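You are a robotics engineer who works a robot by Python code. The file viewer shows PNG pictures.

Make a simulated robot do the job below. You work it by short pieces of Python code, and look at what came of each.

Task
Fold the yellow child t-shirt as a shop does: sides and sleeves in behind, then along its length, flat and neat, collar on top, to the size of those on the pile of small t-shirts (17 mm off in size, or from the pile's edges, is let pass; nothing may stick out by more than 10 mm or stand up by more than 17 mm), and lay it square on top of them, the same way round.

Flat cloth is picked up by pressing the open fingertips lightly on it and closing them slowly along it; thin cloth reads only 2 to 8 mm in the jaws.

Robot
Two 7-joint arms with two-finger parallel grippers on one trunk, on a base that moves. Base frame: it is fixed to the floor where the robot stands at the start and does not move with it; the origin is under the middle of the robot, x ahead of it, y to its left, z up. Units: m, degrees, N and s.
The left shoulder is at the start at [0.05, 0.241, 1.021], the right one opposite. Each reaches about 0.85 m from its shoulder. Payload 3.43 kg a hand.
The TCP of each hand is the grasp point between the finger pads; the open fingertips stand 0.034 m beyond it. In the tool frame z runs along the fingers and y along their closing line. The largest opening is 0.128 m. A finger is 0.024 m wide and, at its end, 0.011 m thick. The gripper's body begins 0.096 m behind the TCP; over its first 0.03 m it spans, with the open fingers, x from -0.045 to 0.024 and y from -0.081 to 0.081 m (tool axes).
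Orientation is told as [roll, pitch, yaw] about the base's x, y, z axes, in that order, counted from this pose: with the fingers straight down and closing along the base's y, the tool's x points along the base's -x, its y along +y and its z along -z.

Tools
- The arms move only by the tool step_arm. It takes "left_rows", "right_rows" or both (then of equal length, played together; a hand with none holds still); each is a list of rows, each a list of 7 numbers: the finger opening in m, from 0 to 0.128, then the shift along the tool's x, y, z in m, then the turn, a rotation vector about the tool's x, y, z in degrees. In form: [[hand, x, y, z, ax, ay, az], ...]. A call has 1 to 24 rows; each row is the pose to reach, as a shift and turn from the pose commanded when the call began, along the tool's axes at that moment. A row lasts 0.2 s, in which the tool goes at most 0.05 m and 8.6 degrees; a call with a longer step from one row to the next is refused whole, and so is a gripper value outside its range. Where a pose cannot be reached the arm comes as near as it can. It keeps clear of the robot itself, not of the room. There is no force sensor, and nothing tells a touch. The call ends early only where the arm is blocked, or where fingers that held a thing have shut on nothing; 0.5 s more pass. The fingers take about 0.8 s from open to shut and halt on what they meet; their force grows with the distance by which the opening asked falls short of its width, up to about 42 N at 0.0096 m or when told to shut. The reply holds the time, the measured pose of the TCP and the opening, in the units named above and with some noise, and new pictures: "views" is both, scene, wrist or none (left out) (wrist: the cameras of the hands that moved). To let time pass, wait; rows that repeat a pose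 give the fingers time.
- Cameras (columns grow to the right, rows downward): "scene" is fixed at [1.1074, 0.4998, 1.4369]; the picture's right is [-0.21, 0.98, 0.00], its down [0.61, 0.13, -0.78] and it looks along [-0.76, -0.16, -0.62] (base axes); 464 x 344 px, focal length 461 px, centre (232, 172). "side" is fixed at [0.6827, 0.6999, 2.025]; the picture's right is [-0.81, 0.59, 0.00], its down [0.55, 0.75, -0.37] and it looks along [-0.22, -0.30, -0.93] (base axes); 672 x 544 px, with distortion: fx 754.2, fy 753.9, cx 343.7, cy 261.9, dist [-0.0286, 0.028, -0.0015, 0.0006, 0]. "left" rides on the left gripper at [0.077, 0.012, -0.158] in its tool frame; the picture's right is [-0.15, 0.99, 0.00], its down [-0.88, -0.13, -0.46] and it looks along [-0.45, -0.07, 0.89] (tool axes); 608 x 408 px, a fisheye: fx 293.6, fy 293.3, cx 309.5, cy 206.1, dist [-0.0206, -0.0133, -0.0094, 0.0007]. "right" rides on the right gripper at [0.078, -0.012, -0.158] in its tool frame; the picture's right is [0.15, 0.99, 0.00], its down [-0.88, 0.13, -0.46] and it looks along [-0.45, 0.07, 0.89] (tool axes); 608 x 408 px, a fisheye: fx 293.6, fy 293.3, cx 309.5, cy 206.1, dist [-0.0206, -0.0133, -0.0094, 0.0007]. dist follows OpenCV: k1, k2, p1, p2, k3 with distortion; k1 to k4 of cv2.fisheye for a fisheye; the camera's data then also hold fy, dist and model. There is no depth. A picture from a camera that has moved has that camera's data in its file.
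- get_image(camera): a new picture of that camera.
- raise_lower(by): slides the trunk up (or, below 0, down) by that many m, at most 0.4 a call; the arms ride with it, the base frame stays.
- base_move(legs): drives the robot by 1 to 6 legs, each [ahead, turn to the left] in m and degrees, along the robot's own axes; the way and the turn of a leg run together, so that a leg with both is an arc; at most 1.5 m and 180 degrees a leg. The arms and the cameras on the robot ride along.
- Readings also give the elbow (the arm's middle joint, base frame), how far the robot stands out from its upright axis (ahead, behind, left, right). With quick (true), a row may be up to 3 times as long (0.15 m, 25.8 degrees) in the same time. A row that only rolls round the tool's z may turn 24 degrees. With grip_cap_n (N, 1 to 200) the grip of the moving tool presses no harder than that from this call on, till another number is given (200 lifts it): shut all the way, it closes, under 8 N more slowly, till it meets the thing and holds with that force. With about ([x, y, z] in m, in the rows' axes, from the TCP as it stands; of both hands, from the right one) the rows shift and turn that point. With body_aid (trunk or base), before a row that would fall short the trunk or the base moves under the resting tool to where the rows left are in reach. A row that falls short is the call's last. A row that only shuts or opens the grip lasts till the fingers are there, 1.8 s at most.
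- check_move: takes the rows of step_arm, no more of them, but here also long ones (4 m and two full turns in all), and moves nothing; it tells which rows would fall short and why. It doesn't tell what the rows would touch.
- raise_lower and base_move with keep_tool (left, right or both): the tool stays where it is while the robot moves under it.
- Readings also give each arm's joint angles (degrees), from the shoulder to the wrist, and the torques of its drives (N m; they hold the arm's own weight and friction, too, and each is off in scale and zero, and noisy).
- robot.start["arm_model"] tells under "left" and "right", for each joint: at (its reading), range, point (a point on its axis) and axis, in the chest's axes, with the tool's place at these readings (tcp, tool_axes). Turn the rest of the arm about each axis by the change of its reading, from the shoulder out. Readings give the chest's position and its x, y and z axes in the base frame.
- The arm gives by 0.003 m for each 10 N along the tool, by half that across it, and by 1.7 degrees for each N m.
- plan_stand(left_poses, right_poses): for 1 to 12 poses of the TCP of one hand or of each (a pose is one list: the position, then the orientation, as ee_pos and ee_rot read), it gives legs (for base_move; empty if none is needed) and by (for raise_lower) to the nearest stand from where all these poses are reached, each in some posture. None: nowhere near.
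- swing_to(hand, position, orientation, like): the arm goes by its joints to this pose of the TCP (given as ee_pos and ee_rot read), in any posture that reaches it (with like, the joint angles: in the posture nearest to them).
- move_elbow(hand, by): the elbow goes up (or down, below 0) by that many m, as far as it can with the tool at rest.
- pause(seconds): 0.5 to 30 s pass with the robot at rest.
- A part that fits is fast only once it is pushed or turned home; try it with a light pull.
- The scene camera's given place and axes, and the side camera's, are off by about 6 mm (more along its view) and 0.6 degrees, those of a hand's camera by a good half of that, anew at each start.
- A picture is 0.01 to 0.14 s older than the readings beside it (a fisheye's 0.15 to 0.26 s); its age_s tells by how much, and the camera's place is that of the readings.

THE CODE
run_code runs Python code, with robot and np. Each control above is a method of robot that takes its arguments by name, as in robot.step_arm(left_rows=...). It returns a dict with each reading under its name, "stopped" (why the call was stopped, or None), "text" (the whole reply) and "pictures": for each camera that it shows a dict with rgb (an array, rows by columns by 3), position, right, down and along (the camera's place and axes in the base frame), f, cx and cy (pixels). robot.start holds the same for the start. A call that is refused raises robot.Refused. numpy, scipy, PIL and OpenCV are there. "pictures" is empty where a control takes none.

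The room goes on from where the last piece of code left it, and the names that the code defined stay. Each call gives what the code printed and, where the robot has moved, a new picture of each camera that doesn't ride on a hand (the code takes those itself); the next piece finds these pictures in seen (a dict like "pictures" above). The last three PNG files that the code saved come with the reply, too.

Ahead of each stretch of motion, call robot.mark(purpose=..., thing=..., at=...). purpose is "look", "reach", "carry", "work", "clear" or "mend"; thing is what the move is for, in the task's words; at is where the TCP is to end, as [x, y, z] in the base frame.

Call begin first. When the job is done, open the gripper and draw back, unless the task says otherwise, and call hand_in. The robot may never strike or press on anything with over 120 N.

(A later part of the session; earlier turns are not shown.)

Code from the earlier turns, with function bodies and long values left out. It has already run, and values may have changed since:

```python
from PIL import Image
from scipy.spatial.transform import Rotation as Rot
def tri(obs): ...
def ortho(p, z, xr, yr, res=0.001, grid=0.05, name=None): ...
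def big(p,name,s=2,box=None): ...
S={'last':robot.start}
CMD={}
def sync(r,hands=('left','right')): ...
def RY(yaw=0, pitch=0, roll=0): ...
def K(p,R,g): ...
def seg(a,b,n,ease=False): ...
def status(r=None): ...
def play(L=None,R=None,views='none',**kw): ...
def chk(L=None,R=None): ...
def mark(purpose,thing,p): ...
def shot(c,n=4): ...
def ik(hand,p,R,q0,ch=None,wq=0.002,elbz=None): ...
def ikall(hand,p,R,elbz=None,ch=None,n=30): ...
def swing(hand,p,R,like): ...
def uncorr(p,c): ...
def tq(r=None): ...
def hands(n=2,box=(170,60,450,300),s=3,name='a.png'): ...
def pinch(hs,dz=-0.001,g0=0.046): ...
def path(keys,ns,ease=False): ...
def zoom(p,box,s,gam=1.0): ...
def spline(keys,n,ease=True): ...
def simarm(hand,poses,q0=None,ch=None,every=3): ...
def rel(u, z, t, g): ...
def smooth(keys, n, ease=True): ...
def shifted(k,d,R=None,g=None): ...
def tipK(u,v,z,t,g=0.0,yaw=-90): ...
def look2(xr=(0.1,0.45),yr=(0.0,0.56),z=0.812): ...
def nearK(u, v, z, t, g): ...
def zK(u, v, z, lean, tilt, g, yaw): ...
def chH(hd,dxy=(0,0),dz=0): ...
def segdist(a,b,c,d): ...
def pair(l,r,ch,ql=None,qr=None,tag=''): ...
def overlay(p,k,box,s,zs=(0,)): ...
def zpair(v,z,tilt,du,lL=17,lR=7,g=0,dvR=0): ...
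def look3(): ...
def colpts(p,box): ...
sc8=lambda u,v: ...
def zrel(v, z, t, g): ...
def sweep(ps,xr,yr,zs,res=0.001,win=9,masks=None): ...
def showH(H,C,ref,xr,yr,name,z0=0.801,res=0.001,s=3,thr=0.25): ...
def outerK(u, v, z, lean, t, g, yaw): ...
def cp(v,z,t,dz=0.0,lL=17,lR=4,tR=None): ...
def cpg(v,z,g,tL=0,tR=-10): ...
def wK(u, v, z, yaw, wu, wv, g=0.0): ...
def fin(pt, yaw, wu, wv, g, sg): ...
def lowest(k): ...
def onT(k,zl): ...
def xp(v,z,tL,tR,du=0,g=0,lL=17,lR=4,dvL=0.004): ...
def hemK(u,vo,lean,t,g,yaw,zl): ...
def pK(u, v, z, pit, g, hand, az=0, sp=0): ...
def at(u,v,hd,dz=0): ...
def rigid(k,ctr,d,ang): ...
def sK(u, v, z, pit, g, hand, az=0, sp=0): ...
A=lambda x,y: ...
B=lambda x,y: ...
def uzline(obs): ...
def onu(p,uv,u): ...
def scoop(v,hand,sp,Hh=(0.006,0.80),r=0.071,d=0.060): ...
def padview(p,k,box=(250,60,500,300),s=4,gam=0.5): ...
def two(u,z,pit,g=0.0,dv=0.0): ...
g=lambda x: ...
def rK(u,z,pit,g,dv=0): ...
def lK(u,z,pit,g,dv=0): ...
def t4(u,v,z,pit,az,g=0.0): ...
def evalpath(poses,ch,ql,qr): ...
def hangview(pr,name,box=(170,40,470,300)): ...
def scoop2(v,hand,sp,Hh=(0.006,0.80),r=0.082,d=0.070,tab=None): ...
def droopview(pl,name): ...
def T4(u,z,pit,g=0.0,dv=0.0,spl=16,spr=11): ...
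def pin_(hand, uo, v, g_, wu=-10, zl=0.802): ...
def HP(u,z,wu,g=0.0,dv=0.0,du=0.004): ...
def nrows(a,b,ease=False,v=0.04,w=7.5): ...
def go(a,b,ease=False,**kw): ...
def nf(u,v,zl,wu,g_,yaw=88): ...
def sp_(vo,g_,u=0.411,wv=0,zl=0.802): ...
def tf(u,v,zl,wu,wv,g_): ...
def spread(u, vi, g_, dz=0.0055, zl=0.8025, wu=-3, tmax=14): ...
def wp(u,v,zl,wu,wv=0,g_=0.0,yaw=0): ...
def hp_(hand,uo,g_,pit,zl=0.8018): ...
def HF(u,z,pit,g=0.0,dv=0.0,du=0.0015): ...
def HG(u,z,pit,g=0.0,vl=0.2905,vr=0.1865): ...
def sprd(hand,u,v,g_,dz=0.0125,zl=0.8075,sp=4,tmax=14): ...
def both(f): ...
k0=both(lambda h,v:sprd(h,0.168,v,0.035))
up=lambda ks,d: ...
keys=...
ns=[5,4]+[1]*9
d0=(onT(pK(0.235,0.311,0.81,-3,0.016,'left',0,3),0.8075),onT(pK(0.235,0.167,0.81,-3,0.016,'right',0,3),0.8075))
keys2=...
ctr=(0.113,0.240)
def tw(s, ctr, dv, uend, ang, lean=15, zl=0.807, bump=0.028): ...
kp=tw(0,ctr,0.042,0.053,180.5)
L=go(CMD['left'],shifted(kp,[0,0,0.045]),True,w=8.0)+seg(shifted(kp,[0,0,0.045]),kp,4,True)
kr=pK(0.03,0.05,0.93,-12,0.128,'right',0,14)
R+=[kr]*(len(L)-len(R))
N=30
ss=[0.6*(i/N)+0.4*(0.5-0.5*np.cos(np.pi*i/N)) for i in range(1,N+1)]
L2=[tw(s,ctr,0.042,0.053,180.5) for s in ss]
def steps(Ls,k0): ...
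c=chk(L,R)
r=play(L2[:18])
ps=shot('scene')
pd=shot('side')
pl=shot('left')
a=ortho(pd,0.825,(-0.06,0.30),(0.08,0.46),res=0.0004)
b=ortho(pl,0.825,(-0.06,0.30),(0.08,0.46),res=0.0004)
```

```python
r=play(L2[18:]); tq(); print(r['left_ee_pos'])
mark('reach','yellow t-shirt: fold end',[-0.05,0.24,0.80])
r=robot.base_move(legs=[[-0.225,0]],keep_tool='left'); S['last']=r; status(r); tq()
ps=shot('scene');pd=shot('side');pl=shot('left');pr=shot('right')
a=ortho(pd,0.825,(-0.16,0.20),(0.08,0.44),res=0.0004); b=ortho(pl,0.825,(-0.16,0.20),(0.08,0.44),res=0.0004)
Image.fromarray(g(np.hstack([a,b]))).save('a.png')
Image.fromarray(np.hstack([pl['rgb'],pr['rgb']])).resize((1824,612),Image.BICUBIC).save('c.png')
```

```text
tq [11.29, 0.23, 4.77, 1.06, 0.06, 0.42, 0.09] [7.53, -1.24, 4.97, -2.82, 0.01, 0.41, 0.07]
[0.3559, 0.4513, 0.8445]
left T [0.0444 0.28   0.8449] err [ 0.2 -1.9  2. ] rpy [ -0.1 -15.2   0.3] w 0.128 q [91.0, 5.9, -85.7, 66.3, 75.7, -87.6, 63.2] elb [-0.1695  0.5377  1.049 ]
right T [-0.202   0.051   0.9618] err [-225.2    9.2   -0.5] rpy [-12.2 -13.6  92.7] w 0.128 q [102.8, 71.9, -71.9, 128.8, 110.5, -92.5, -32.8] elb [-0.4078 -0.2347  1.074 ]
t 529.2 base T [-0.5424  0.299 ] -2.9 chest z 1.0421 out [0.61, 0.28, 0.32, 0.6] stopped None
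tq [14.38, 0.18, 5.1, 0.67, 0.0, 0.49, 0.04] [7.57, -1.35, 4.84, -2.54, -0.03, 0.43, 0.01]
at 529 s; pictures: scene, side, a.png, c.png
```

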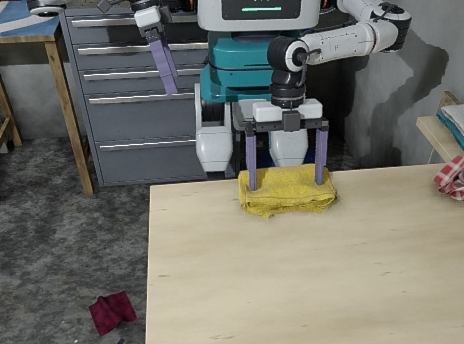

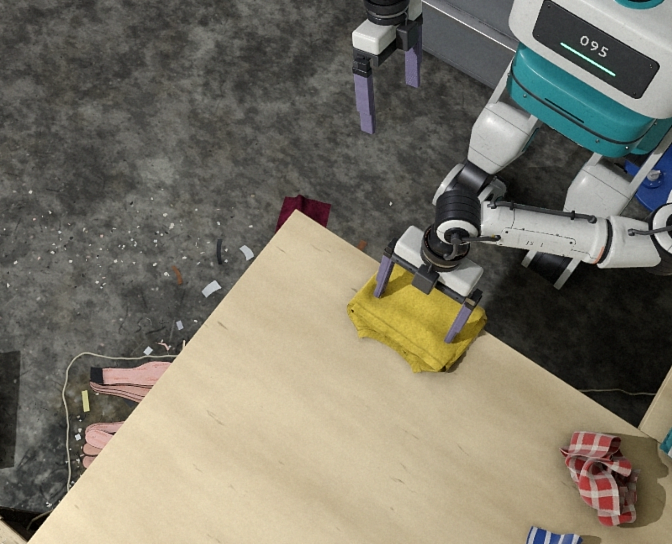

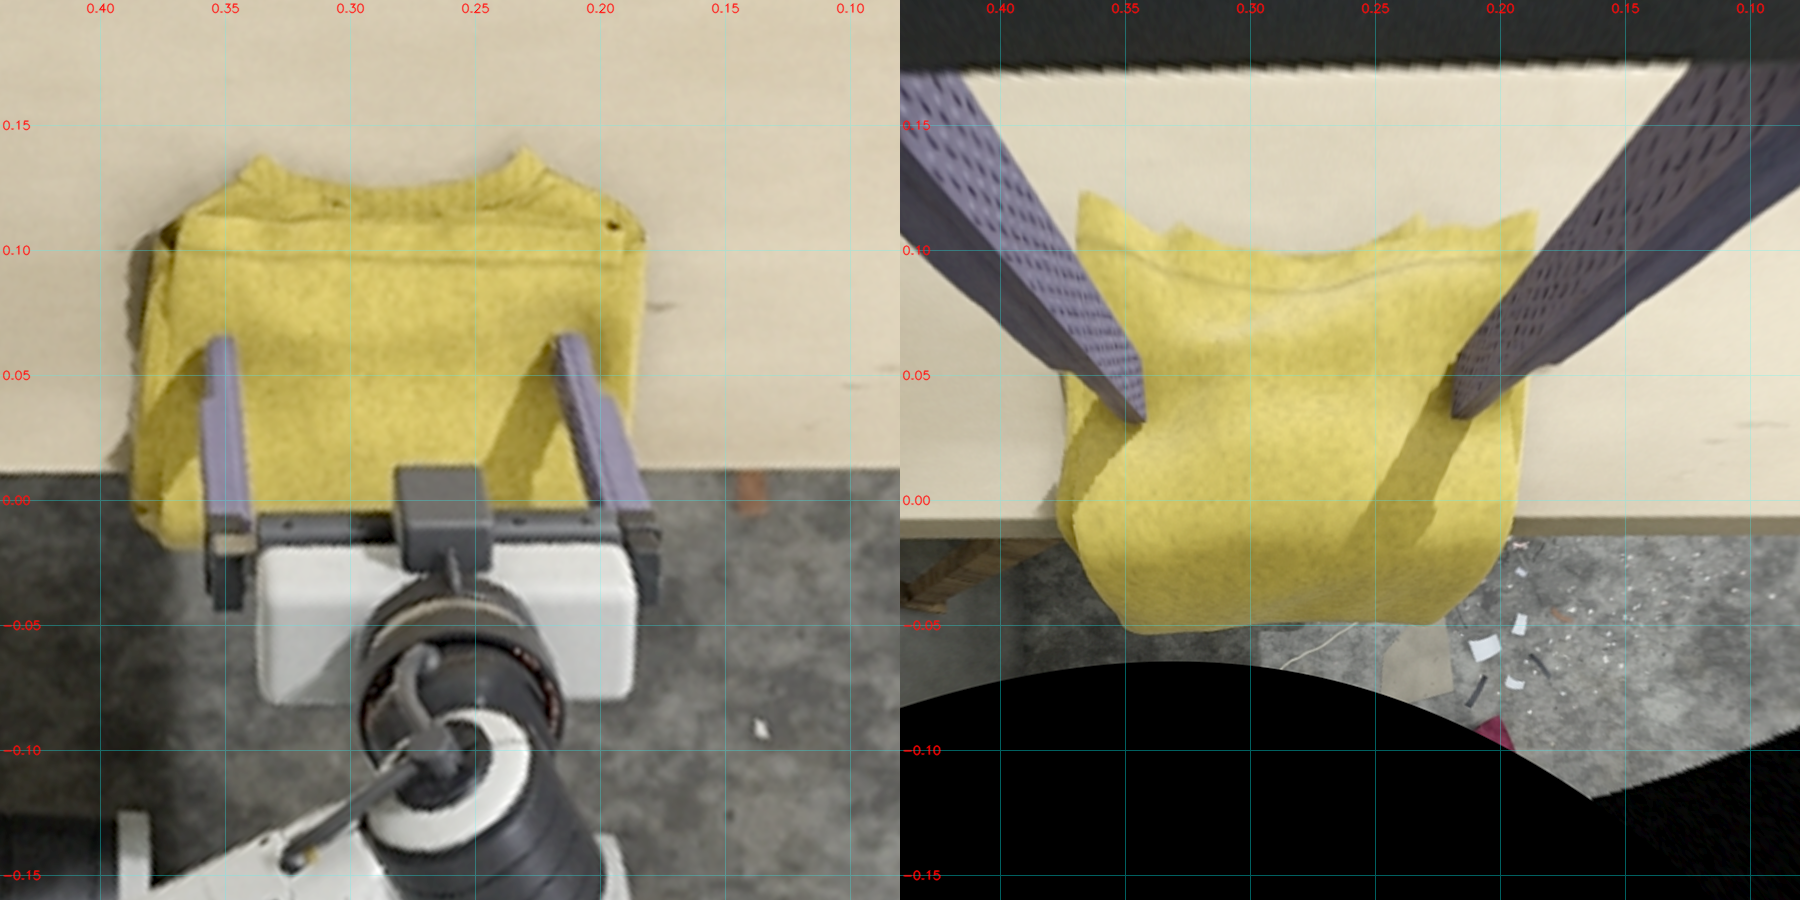

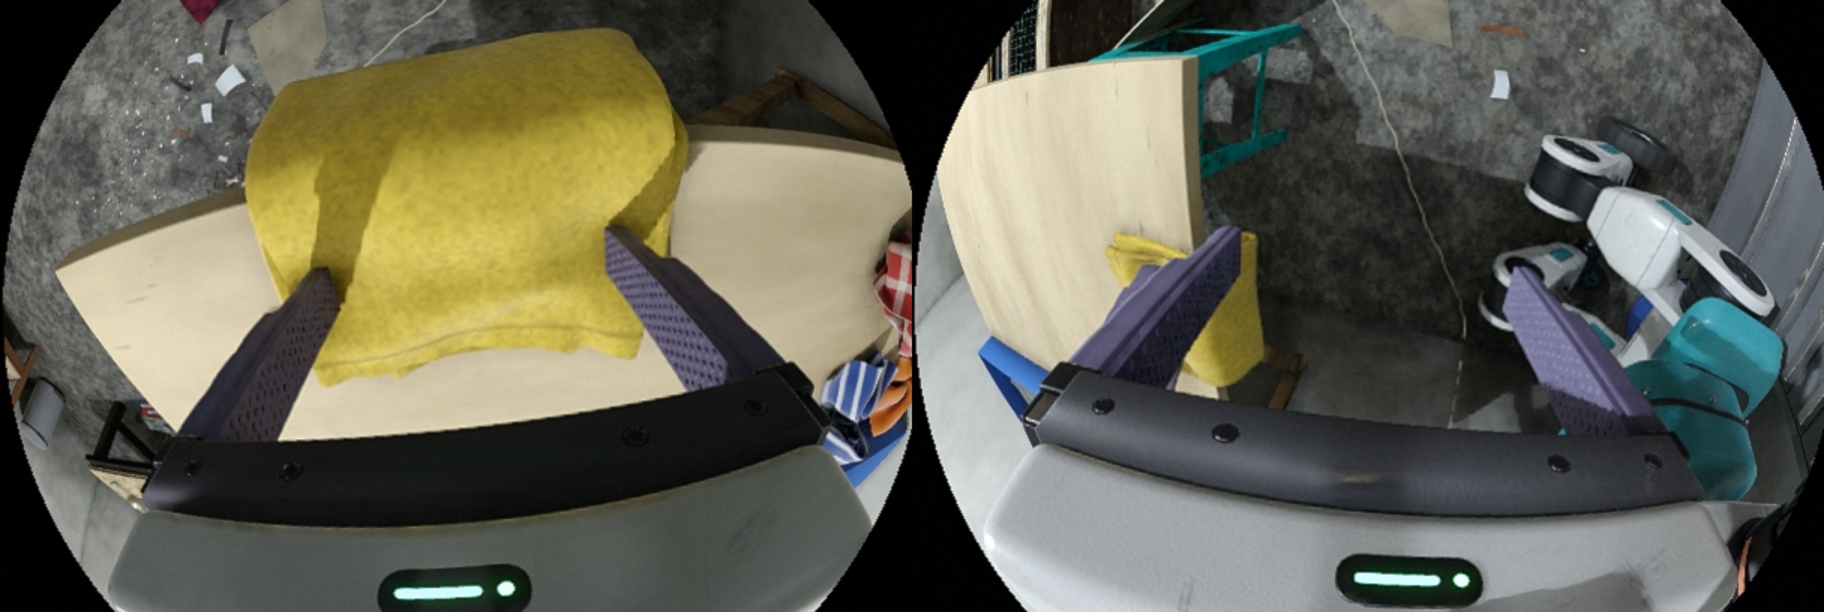

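```python
sync(r); CMD['left']['g']=0.128; CMD['right']['g']=0.128
k1=sK(-0.085,0.240,0.70,-98,0.128,'right',0,10)
km=pK(-0.085,0.11,0.82,-32,0.128,'right',0,13); km2=pK(-0.08,0.19,0.775,-68,0.128,'right',0,11)
R=seg(CMD['right'],km,6)+seg(km,km2,6)+seg(km2,k1,6,True)
print(steps(R,CMD['right']))
c=chk(None,R)
if 'every row is in reach' in c['text']:
    mark('reach','yellow t-shirt: fold end',k1['p'])
    r=play(None,R); status(r)
    pl=shot('left');pr=shot('right'); hangview(pr,'a.png')
    Image.fromarray(np.hstack([pl['rgb'],pr['rgb']])).resize((1824,612),Image.BICUBIC).save('c.png')
```

```text
(np.float64(0.026595789338177744), np.float64(6.253391609280475))
every row is in reach
left T [0.0442 0.2802 0.8458] err [-0.3  0.2  0.9] rpy [ -0.1 -15.    0.3] w 0.128 q [91.1, 5.9, -85.6, 66.2, 75.8, -87.7, 63.1] elb [-0.1695  0.5377  1.05  ]
right T [-0.1271  0.2347  0.7585] err [ 0.   0.6 -0.2] rpy [-98.1   1.5  99.9] w 0.128 q [43.4, 29.2, -112.3, 112.0, -66.2, -91.3, 16.4] elb [-0.3242 -0.0845  0.834 ]
t 533.5 base T [-0.5425  0.299 ] -2.9 chest z 1.0422 out [0.61, 0.28, 0.32, 0.44] stopped None
at 534 s; pictures: scene, side, a.png, c.png
```

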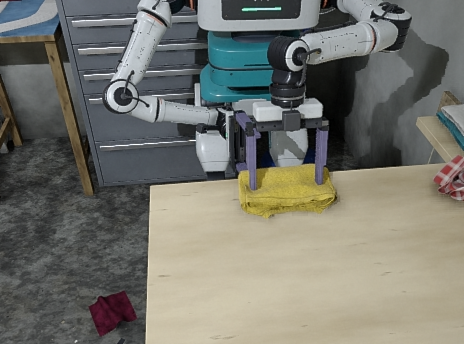

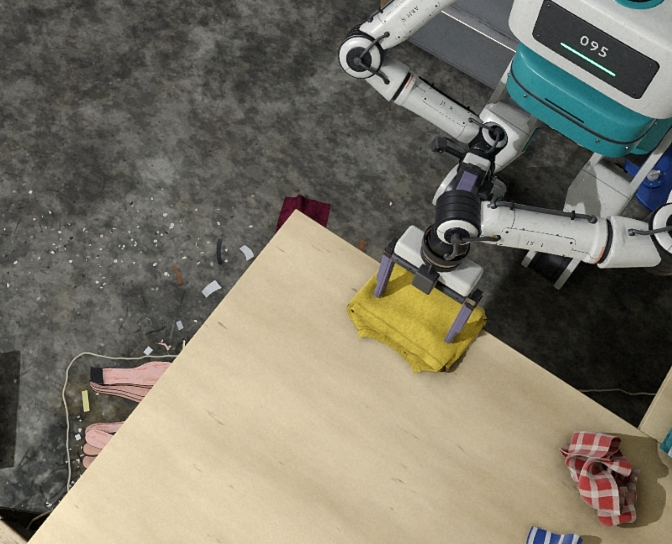

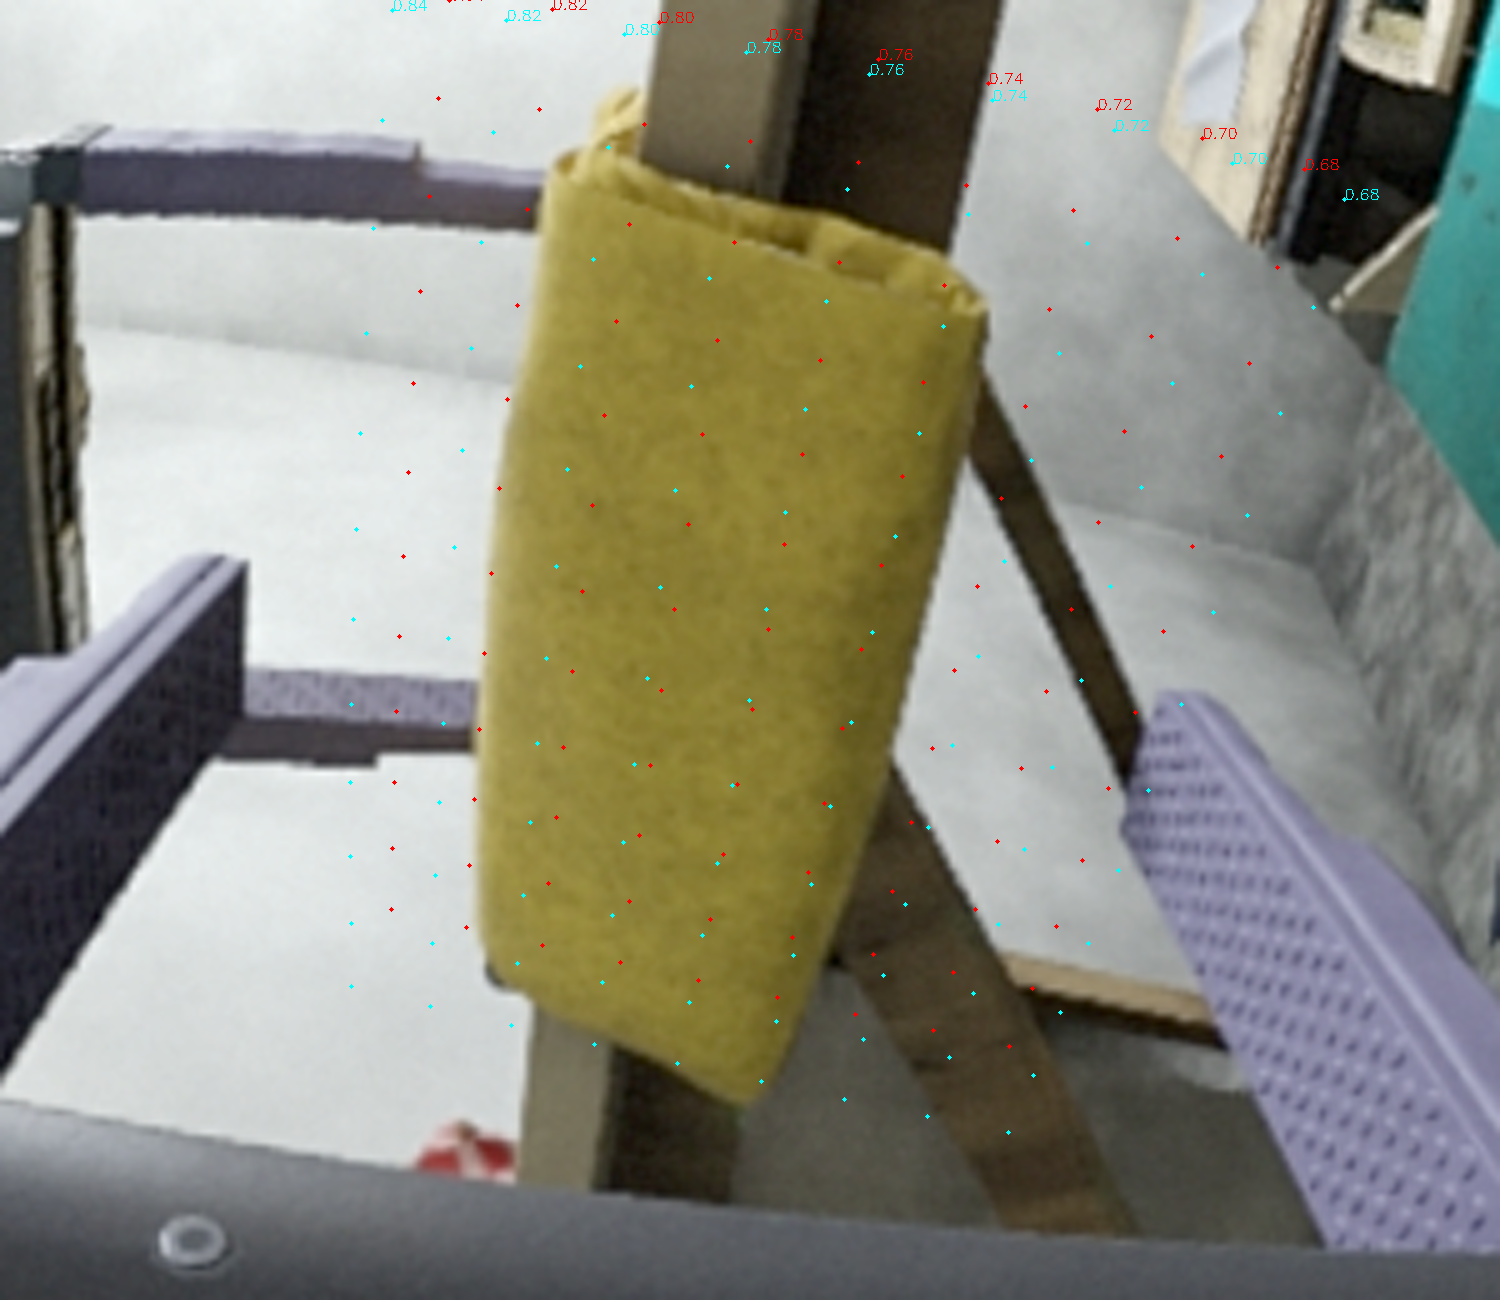

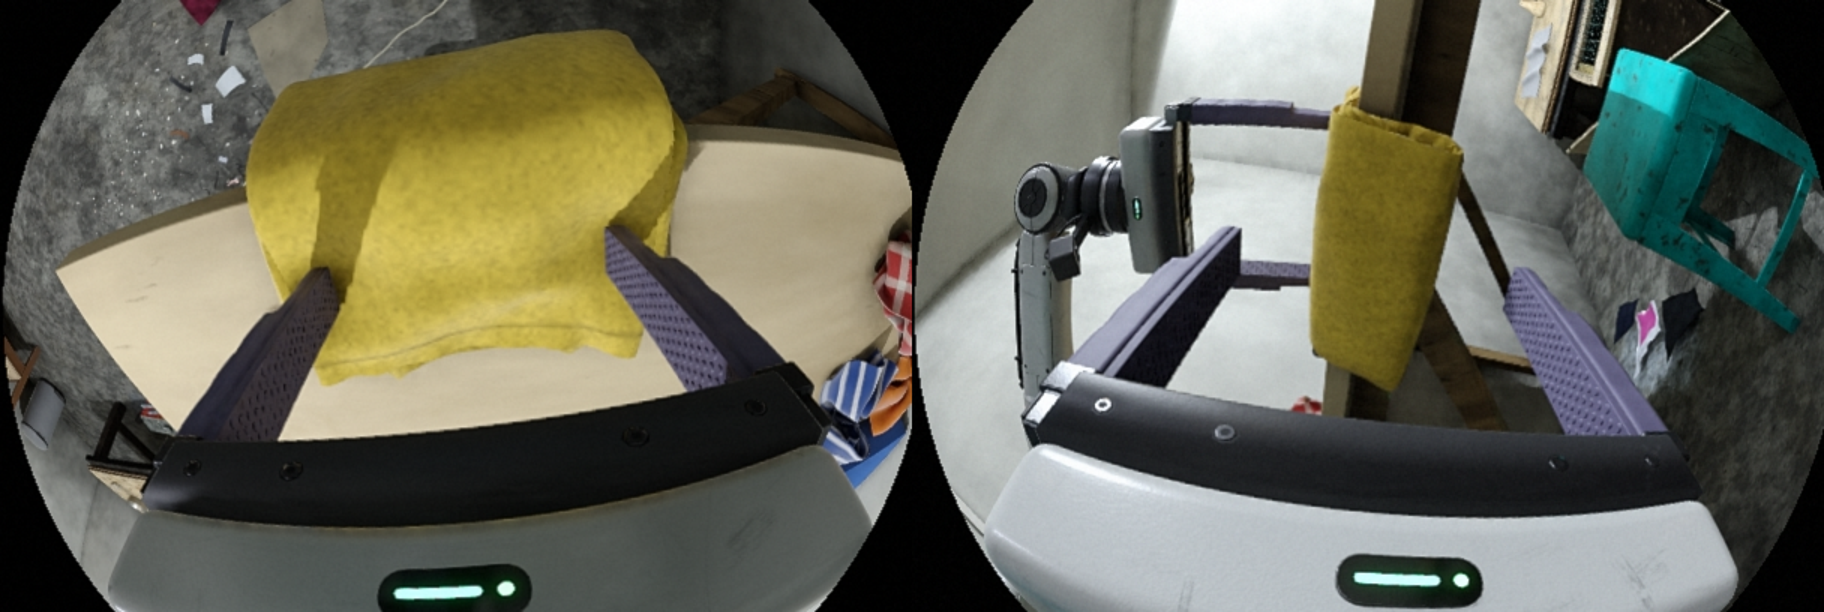

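```python
print(tri([(pr,np.array([366.5,101.])),(pl,np.array([187,55.]))]),tri([(pr,np.array([319,260.])),(pl,np.array([413,21.]))]))
kin=sK(0.056,0.24,0.727,-102,0.128,'right',0,10)
R=seg(CMD['right'],kin,7,True)+scoop2(0.24,'right',10)+[sK(-0.009,0.24,0.803,-91,0.046,'right',0,10)]
c=chk(None,R)
if 'every row is in reach' in c['text']:
    mark('reach','yellow t-shirt: fold end',R[-1]['p'])
    r=play(None,R); status(r)
    pl=shot('left');pr=shot('right')
    Image.fromarray(padview(pr,CMD['right'],(200,60,450,300),5,0.6)).save('a.png')
    Image.fromarray(np.hstack([pl['rgb'],pr['rgb']])).resize((1824,612),Image.BICUBIC).save('c.png')
```

```text
(array([-0.0397,  0.1911,  0.7354]), [array([-0.5, -2. ]), array([ 1.7, -1.1])]) (array([-0.0411,  0.3779,  0.7426]), [array([-0.4,  0.9]), array([-0.9,  0.8])])
every row is in reach
left T [0.0442 0.2801 0.8458] err [-0.2  0.1  0.9] rpy [ -0.1 -15.    0.3] w 0.128 q [91.2, 5.9, -85.5, 66.2, 75.9, -87.8, 63.1] elb [-0.1695  0.5377  1.049 ]
right T [-0.0433  0.2337  0.8252] err [-0.4 -0.4 -0.2] rpy [-91.    0.   99.9] w 0.0459 q [55.9, 32.3, -101.5, 118.9, -42.9, -80.9, 10.1] elb [-0.2882 -0.0999  0.885 ]
t 537.1 base T [-0.5425  0.299 ] -2.9 chest z 1.0417 out [0.61, 0.28, 0.32, 0.45] stopped None
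at 537 s; pictures: scene, side, a.png, c.png
```

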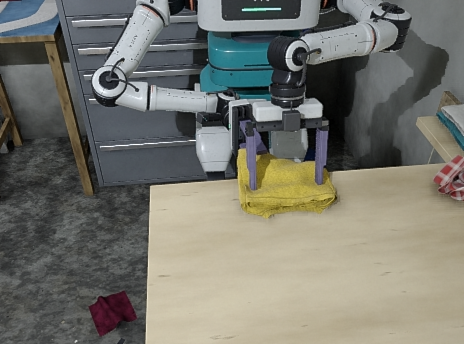

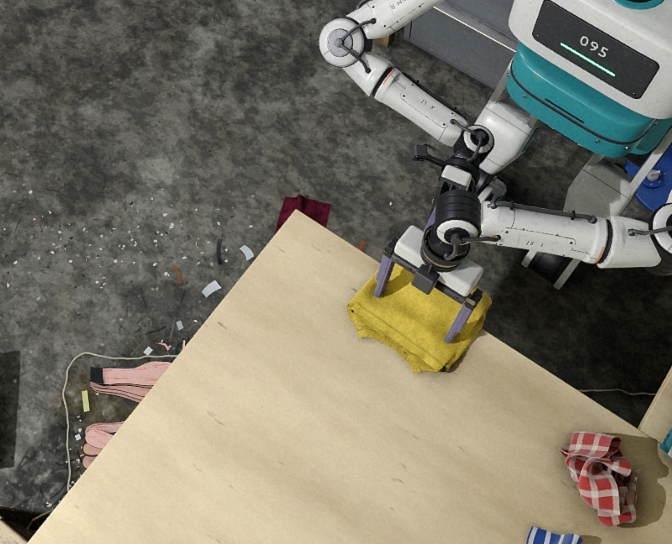

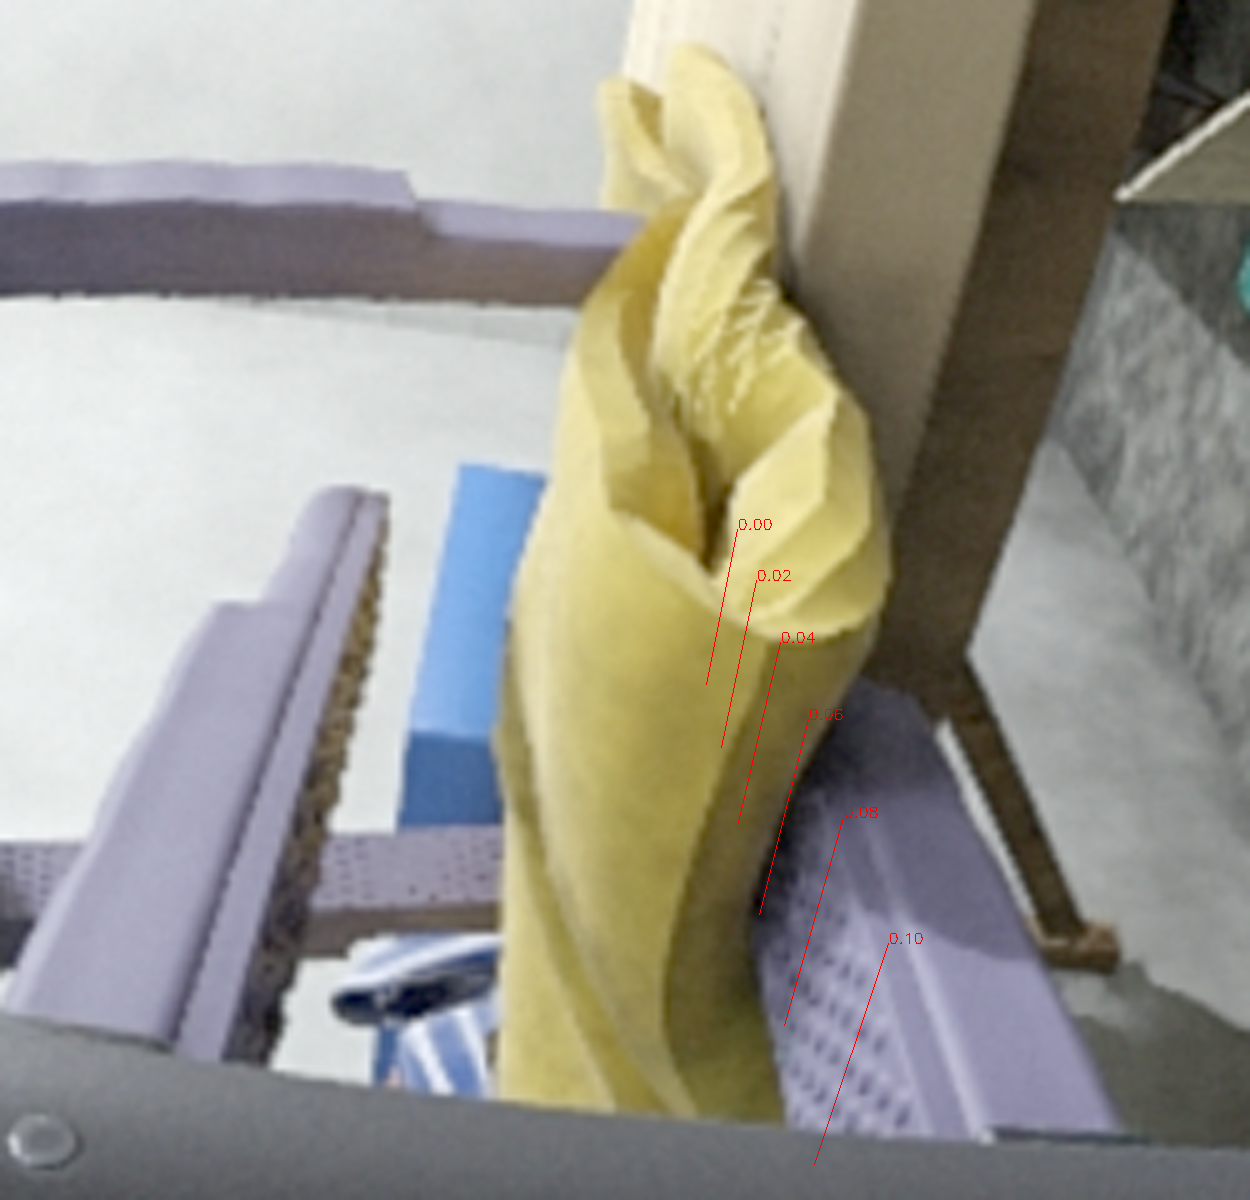

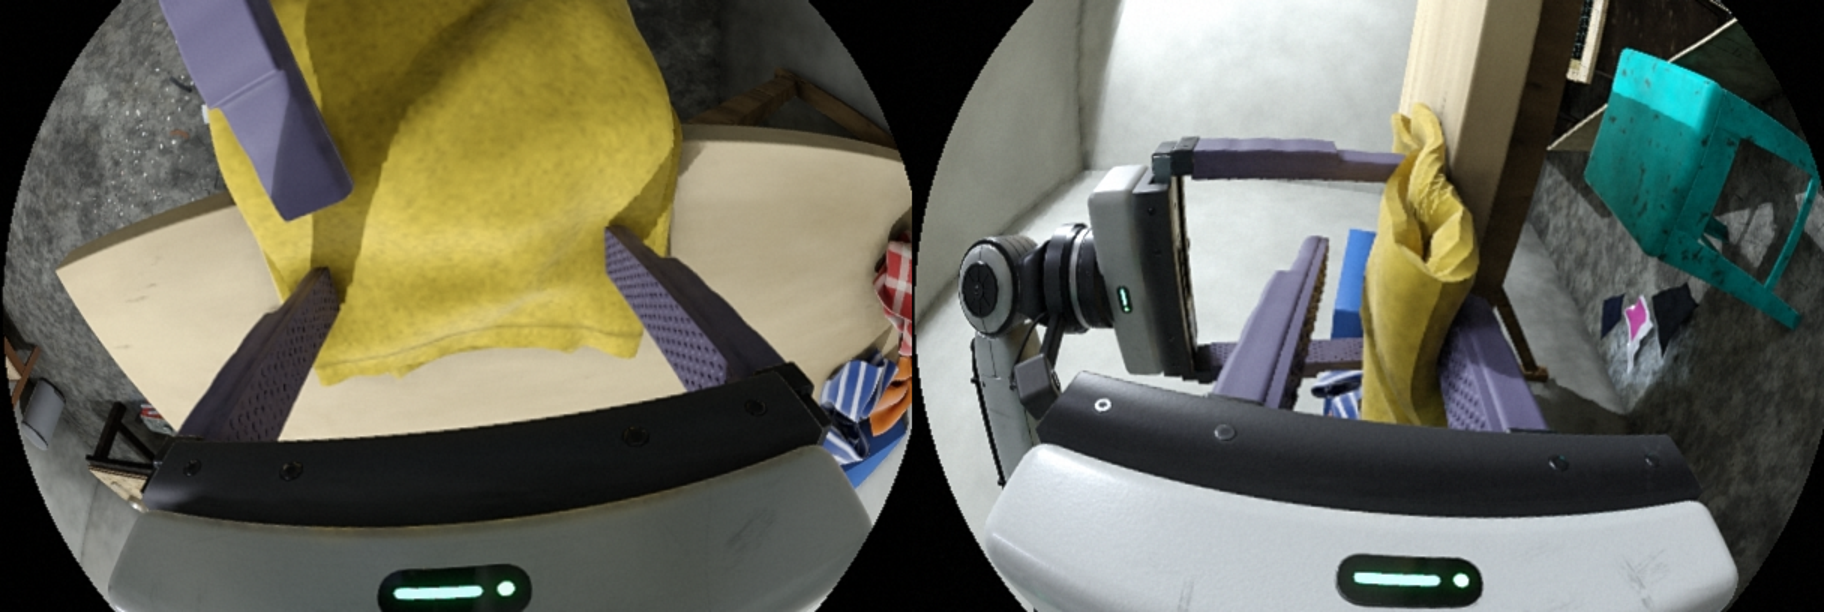

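```python
kc=pK(-0.011,0.24,0.813,-91,0.02,'right',0,10)
mark('reach','yellow t-shirt: grasp the fold end',kc['p'])
r=play(None,seg(CMD['right'],kc,2),grip_cap_n=200)
r=robot.step_arm(right_rows=[[0.0,0,0,0,0,0,0]],grip_cap_n=10); S['last']=r; CMD['right']['g']=0.0; status(r)
if 0.002<r['right_gripper_width']<0.016:
    k0=CMD['left']
    kb=pK(-0.045,0.43,0.885,-25,0.128,'left',0,13); kb2=pK(-0.06,0.43,0.79,-62,0.128,'left',0,11)
    k1=sK(-0.06,0.41,0.722,-98,0.128,'left',0,10)
    L=seg(k0,shifted(k0,[0,0,0.05]),2)+seg(shifted(k0,[0,0,0.05]),kb,11)+seg(kb,kb2,6)+seg(kb2,k1,6,True)
    print(steps(L,k0))
    c=chk(L)
    if 'every row is in reach' in c['text']:
        mark('reach','yellow t-shirt: fold end',k1['p'])
        r=play(L,grip_cap_n=200); status(r)
        pl=shot('left');pr=shot('right'); pd=shot('side')
        a=ortho(pd,0.815,(-0.16,0.20),(0.08,0.44),res=0.0004); Image.fromarray(g(a)).save('b.png')
        Image.fromarray(np.hstack([pl['rgb'],pr['rgb']])).resize((1824,612),Image.BICUBIC).save('c.png')
```

```text
left T [0.0443 0.2802 0.8457] err [-0.2  0.2  0.8] rpy [ -0.1 -15.    0.3] w 0.128 q [91.1, 5.9, -85.5, 66.2, 75.8, -87.7, 63.1] elb [-0.1695  0.5377  1.0499]
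right T [-0.0445  0.2339  0.8122] err [-0.1 -0.2 -0.2] rpy [-91.1   0.1  99.9] w 0.0096 q [55.4, 31.7, -103.2, 117.1, -44.4, -81.2, 12.1] elb [-0.2885 -0.0976  0.882 ]
t 539.5 base T [-0.5425  0.299 ] -2.9 chest z 1.0418 out [0.61, 0.28, 0.32, 0.45] stopped None
(np.float64(0.025000000000000022), np.float64(8.41111892915858))
every row is in reach
left T [-0.103   0.4152  0.7808] err [-1.  -0.8  0.1] rpy [ 97.8   1.1 -99.8] w 0.128 q [49.6, 41.6, -115.6, 120.2, -64.1, -94.1, 20.6] elb [-0.2914  0.7236  0.877 ]
right T [-0.0445  0.234   0.812 ] err [-0.  -0.1 -0.4] rpy [-91.1   0.1  99.9] w 0.0096 q [55.4, 31.7, -103.2, 117.1, -44.4, -81.3, 12.1] elb [-0.2885 -0.0976  0.882 ]
t 545.6 base T [-0.5425  0.299 ] -2.9 chest z 1.0414 out [0.54, 0.28, 0.5, 0.45] stopped None
at 546 s; pictures: scene, side, b.png, c.png
```

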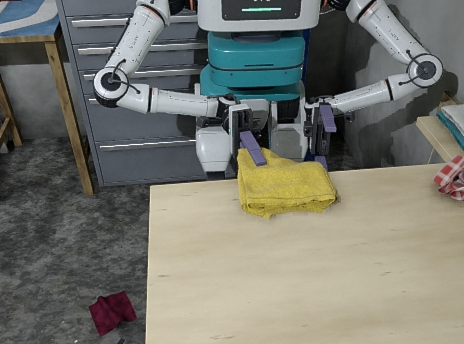

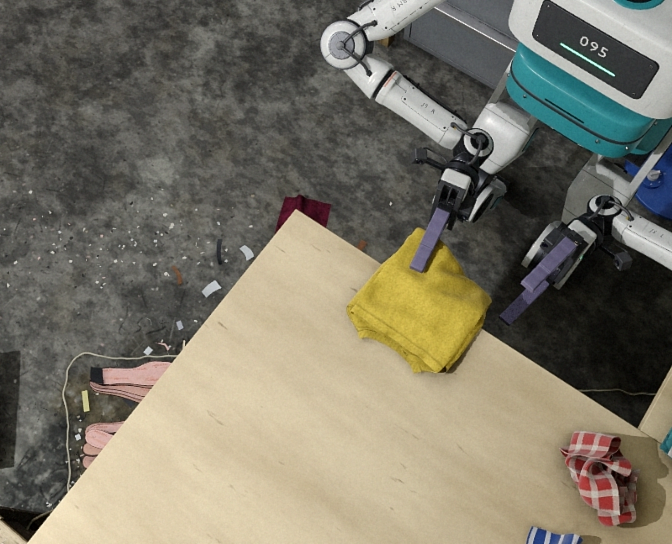

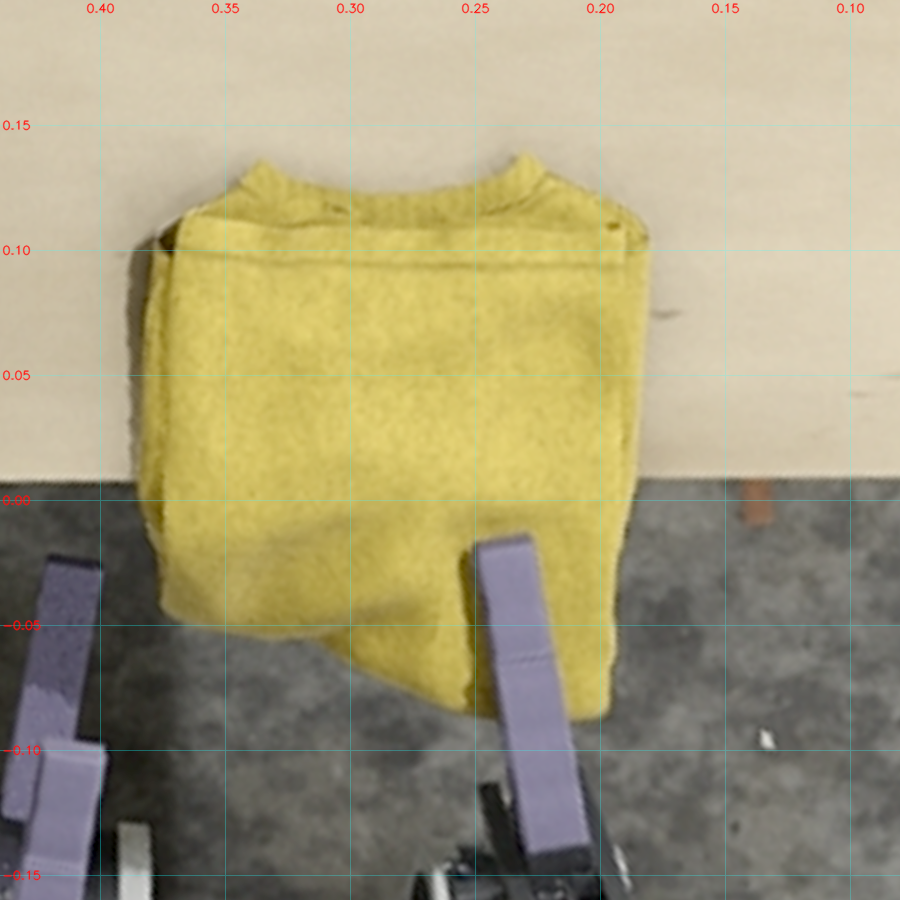

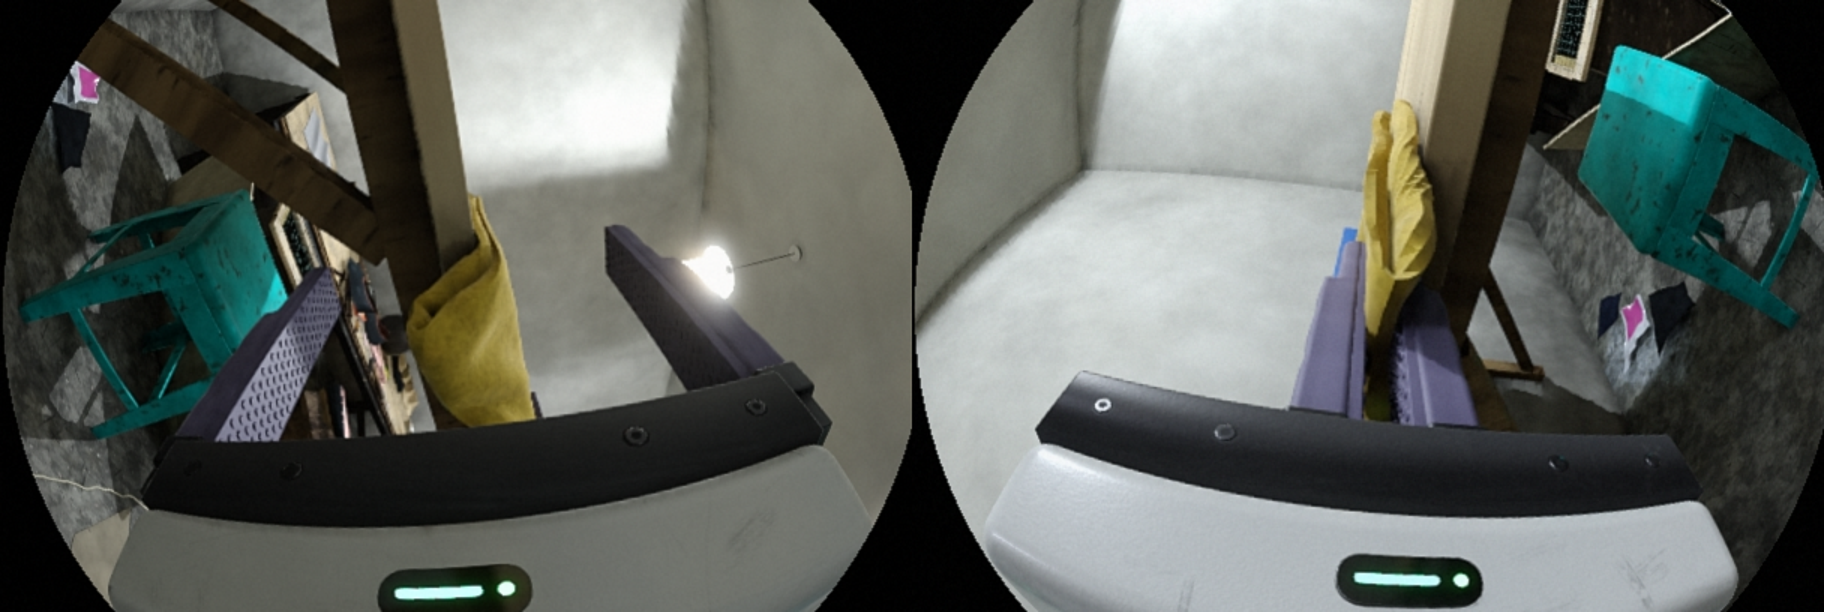

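```python
def leftscoop(v0,v1,sp0,sp1):
    kin=sK(0.014,v0,0.742,-100,0.118,'left',0,sp0)
    tab=[(55,10,0.10),(65,8,0.082),(77,5,0.066),(90,2,0.05)]
    out=seg(CMD['left'],kin,6,True)
    for i,t_ in enumerate(tab):
        s=i/3; out+=scoop2(v0+(v1-v0)*s,'left',sp0+(sp1-sp0)*s,tab=[t_])
    return out+[sK(-0.010,v1,0.803,-91,0.036,'left',0,sp1),pK(-0.011,v1,0.813,-91,0.02,'left',0,sp1)]
L=leftscoop(0.314,0.323,10,13)
print(steps(L,CMD['left']))
c=chk(L)
if 'every row is in reach' in c['text']:
    mark('reach','yellow t-shirt: grasp the fold end',L[-1]['p'])
    r=play(L,grip_cap_n=200); print(r['left_gripper_width'])
    r=robot.step_arm(left_rows=[[0.0,0,0,0,0,0,0]],grip_cap_n=10); S['last']=r; CMD['left']['g']=0.0; status(r)
    pl=shot('left');pr=shot('right'); pd=shot('side')
    a=ortho(pd,0.815,(-0.16,0.20),(0.08,0.44),res=0.0004); Image.fromarray(g(a)).save('b.png')
    Image.fromarray(np.hstack([pl['rgb'],pr['rgb']])).resize((1824,612),Image.BICUBIC).save('c.png')
```

```text
(np.float64(0.025264700085916584), np.float64(3.162241534945697))
every row is in reach
0.0195
left T [-0.0436  0.3307  0.8121] err [ 0.6  0.1 -0.3] rpy [  91.     0.2 -102.9] w 0.0096 q [56.5, 30.9, -105.2, 117.6, -43.5, -85.7, 12.4] elb [-0.2464  0.6725  0.886 ]
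right T [-0.0446  0.2341  0.812 ] err [-0.1 -0.  -0.4] rpy [-91.1   0.1  99.9] w 0.0096 q [55.3, 31.6, -103.3, 117.0, -44.5, -81.2, 12.2] elb [-0.2885 -0.0976  0.883 ]
t 549.6 base T [-0.5425  0.299 ] -2.9 chest z 1.0426 out [0.54, 0.28, 0.45, 0.45] stopped None
at 550 s; pictures: scene, side, b.png, c.png
```

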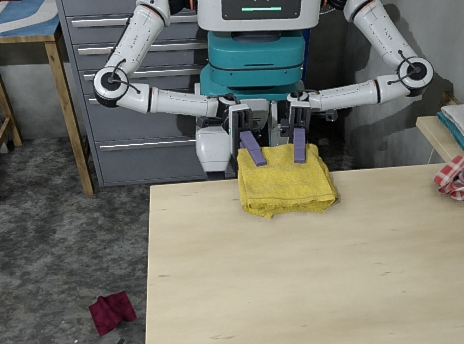

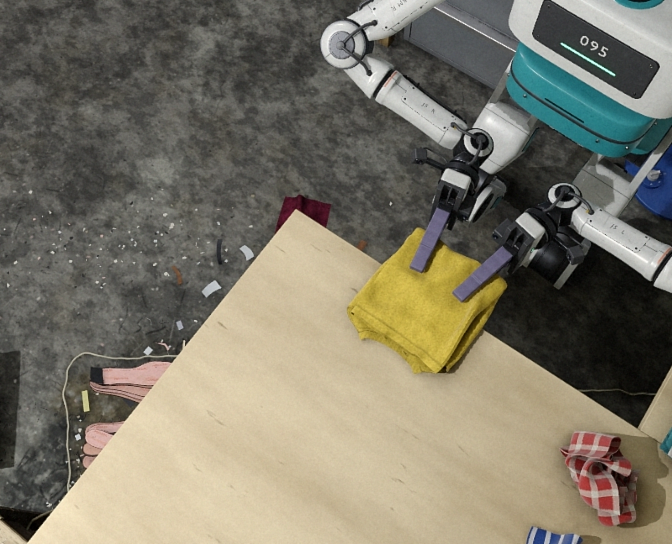

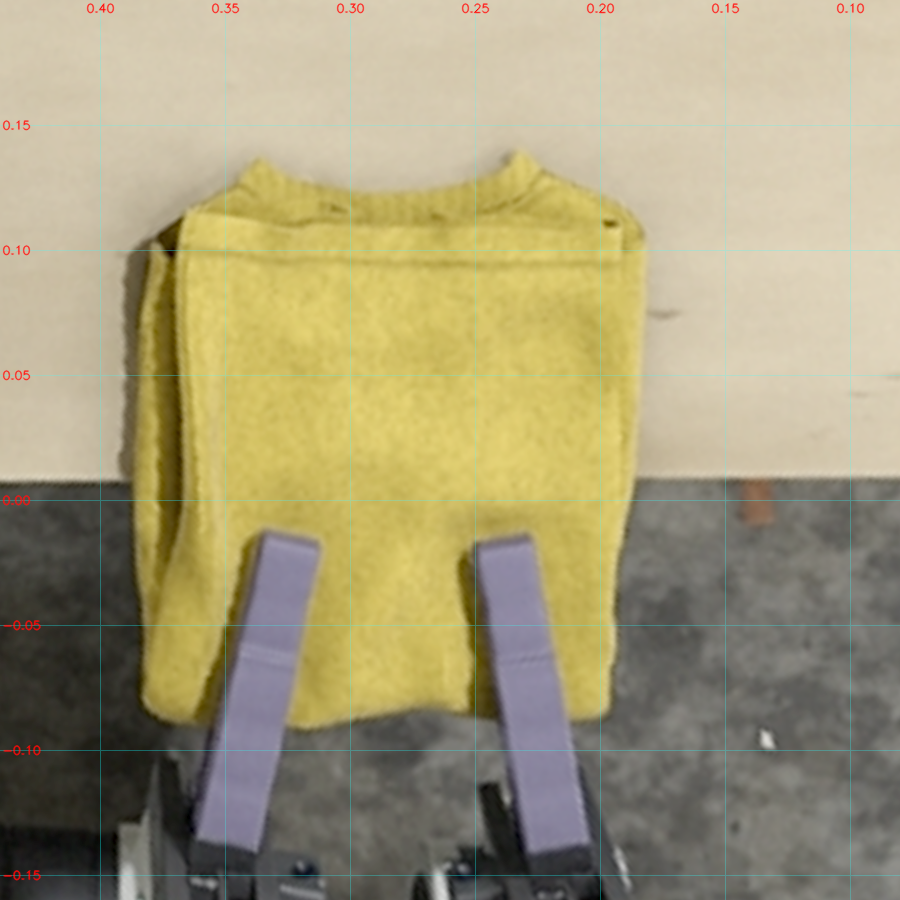

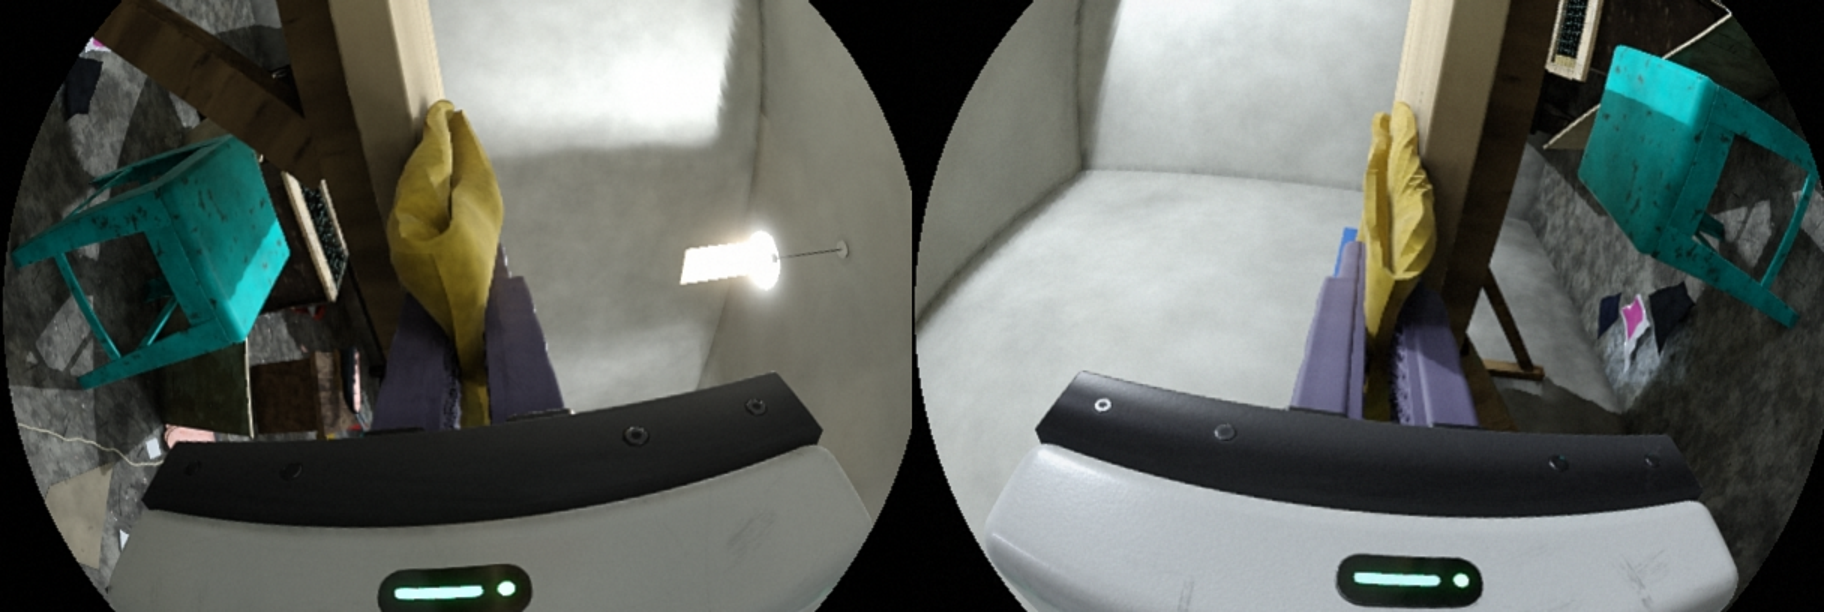

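```python
def T4(u,z,pit,g=0.0,dv=0.0,spl=13,spr=10): return pK(u,0.323+dv,z,pit,g,'left',0,spl),pK(u,0.24+dv,z,pit,g,'right',0,spr)
L,R=path([T4(-0.012,0.84,-78),T4(-0.012,0.89,-52),T4(-0.012,0.935,-28),T4(-0.02,0.965,-6)],[4,5,5,5])
c=chk(L,R)
if 'every row is in reach' in c['text']:
    mark('work','folded yellow t-shirt: lift it by the fold end to turn it collar side up',(L[-1]['p']+R[-1]['p'])/2)
    r=play(L,R,grip_cap_n=10); status(r)
    ps=shot('scene');pd=shot('side');pl=shot('left');pr=shot('right')
    big(ps,'a.png',6,(190,40,380,220)); big(pd,'b.png',5,(330,150,560,380))
    Image.fromarray(np.hstack([pl['rgb'],pr['rgb']])).resize((1824,612),Image.BICUBIC).save('c.png')
```

```text
every row is in reach
left T [-0.0233  0.3307  0.9981] err [0.2 0.1 0.2] rpy [  6.1 -13.1 -91.5] w 0.0092 q [97.7, 20.0, -66.4, 78.9, 93.1, -102.6, -26.8] elb [-0.1825  0.615   1.089 ]
right T [-0.0239  0.234   0.9984] err [-0.4 -0.1  0.1] rpy [ -6.5 -10.2  91.3] w 0.0092 q [99.4, 16.6, -68.4, 74.8, 93.0, -103.6, -32.9] elb [-0.2104 -0.0259  1.098 ]
t 554.0 base T [-0.5425  0.299 ] -2.9 chest z 1.0416 out [0.58, 0.28, 0.4, 0.38] stopped None
at 555 s; pictures: scene, side, a.png, b.png, c.png
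```

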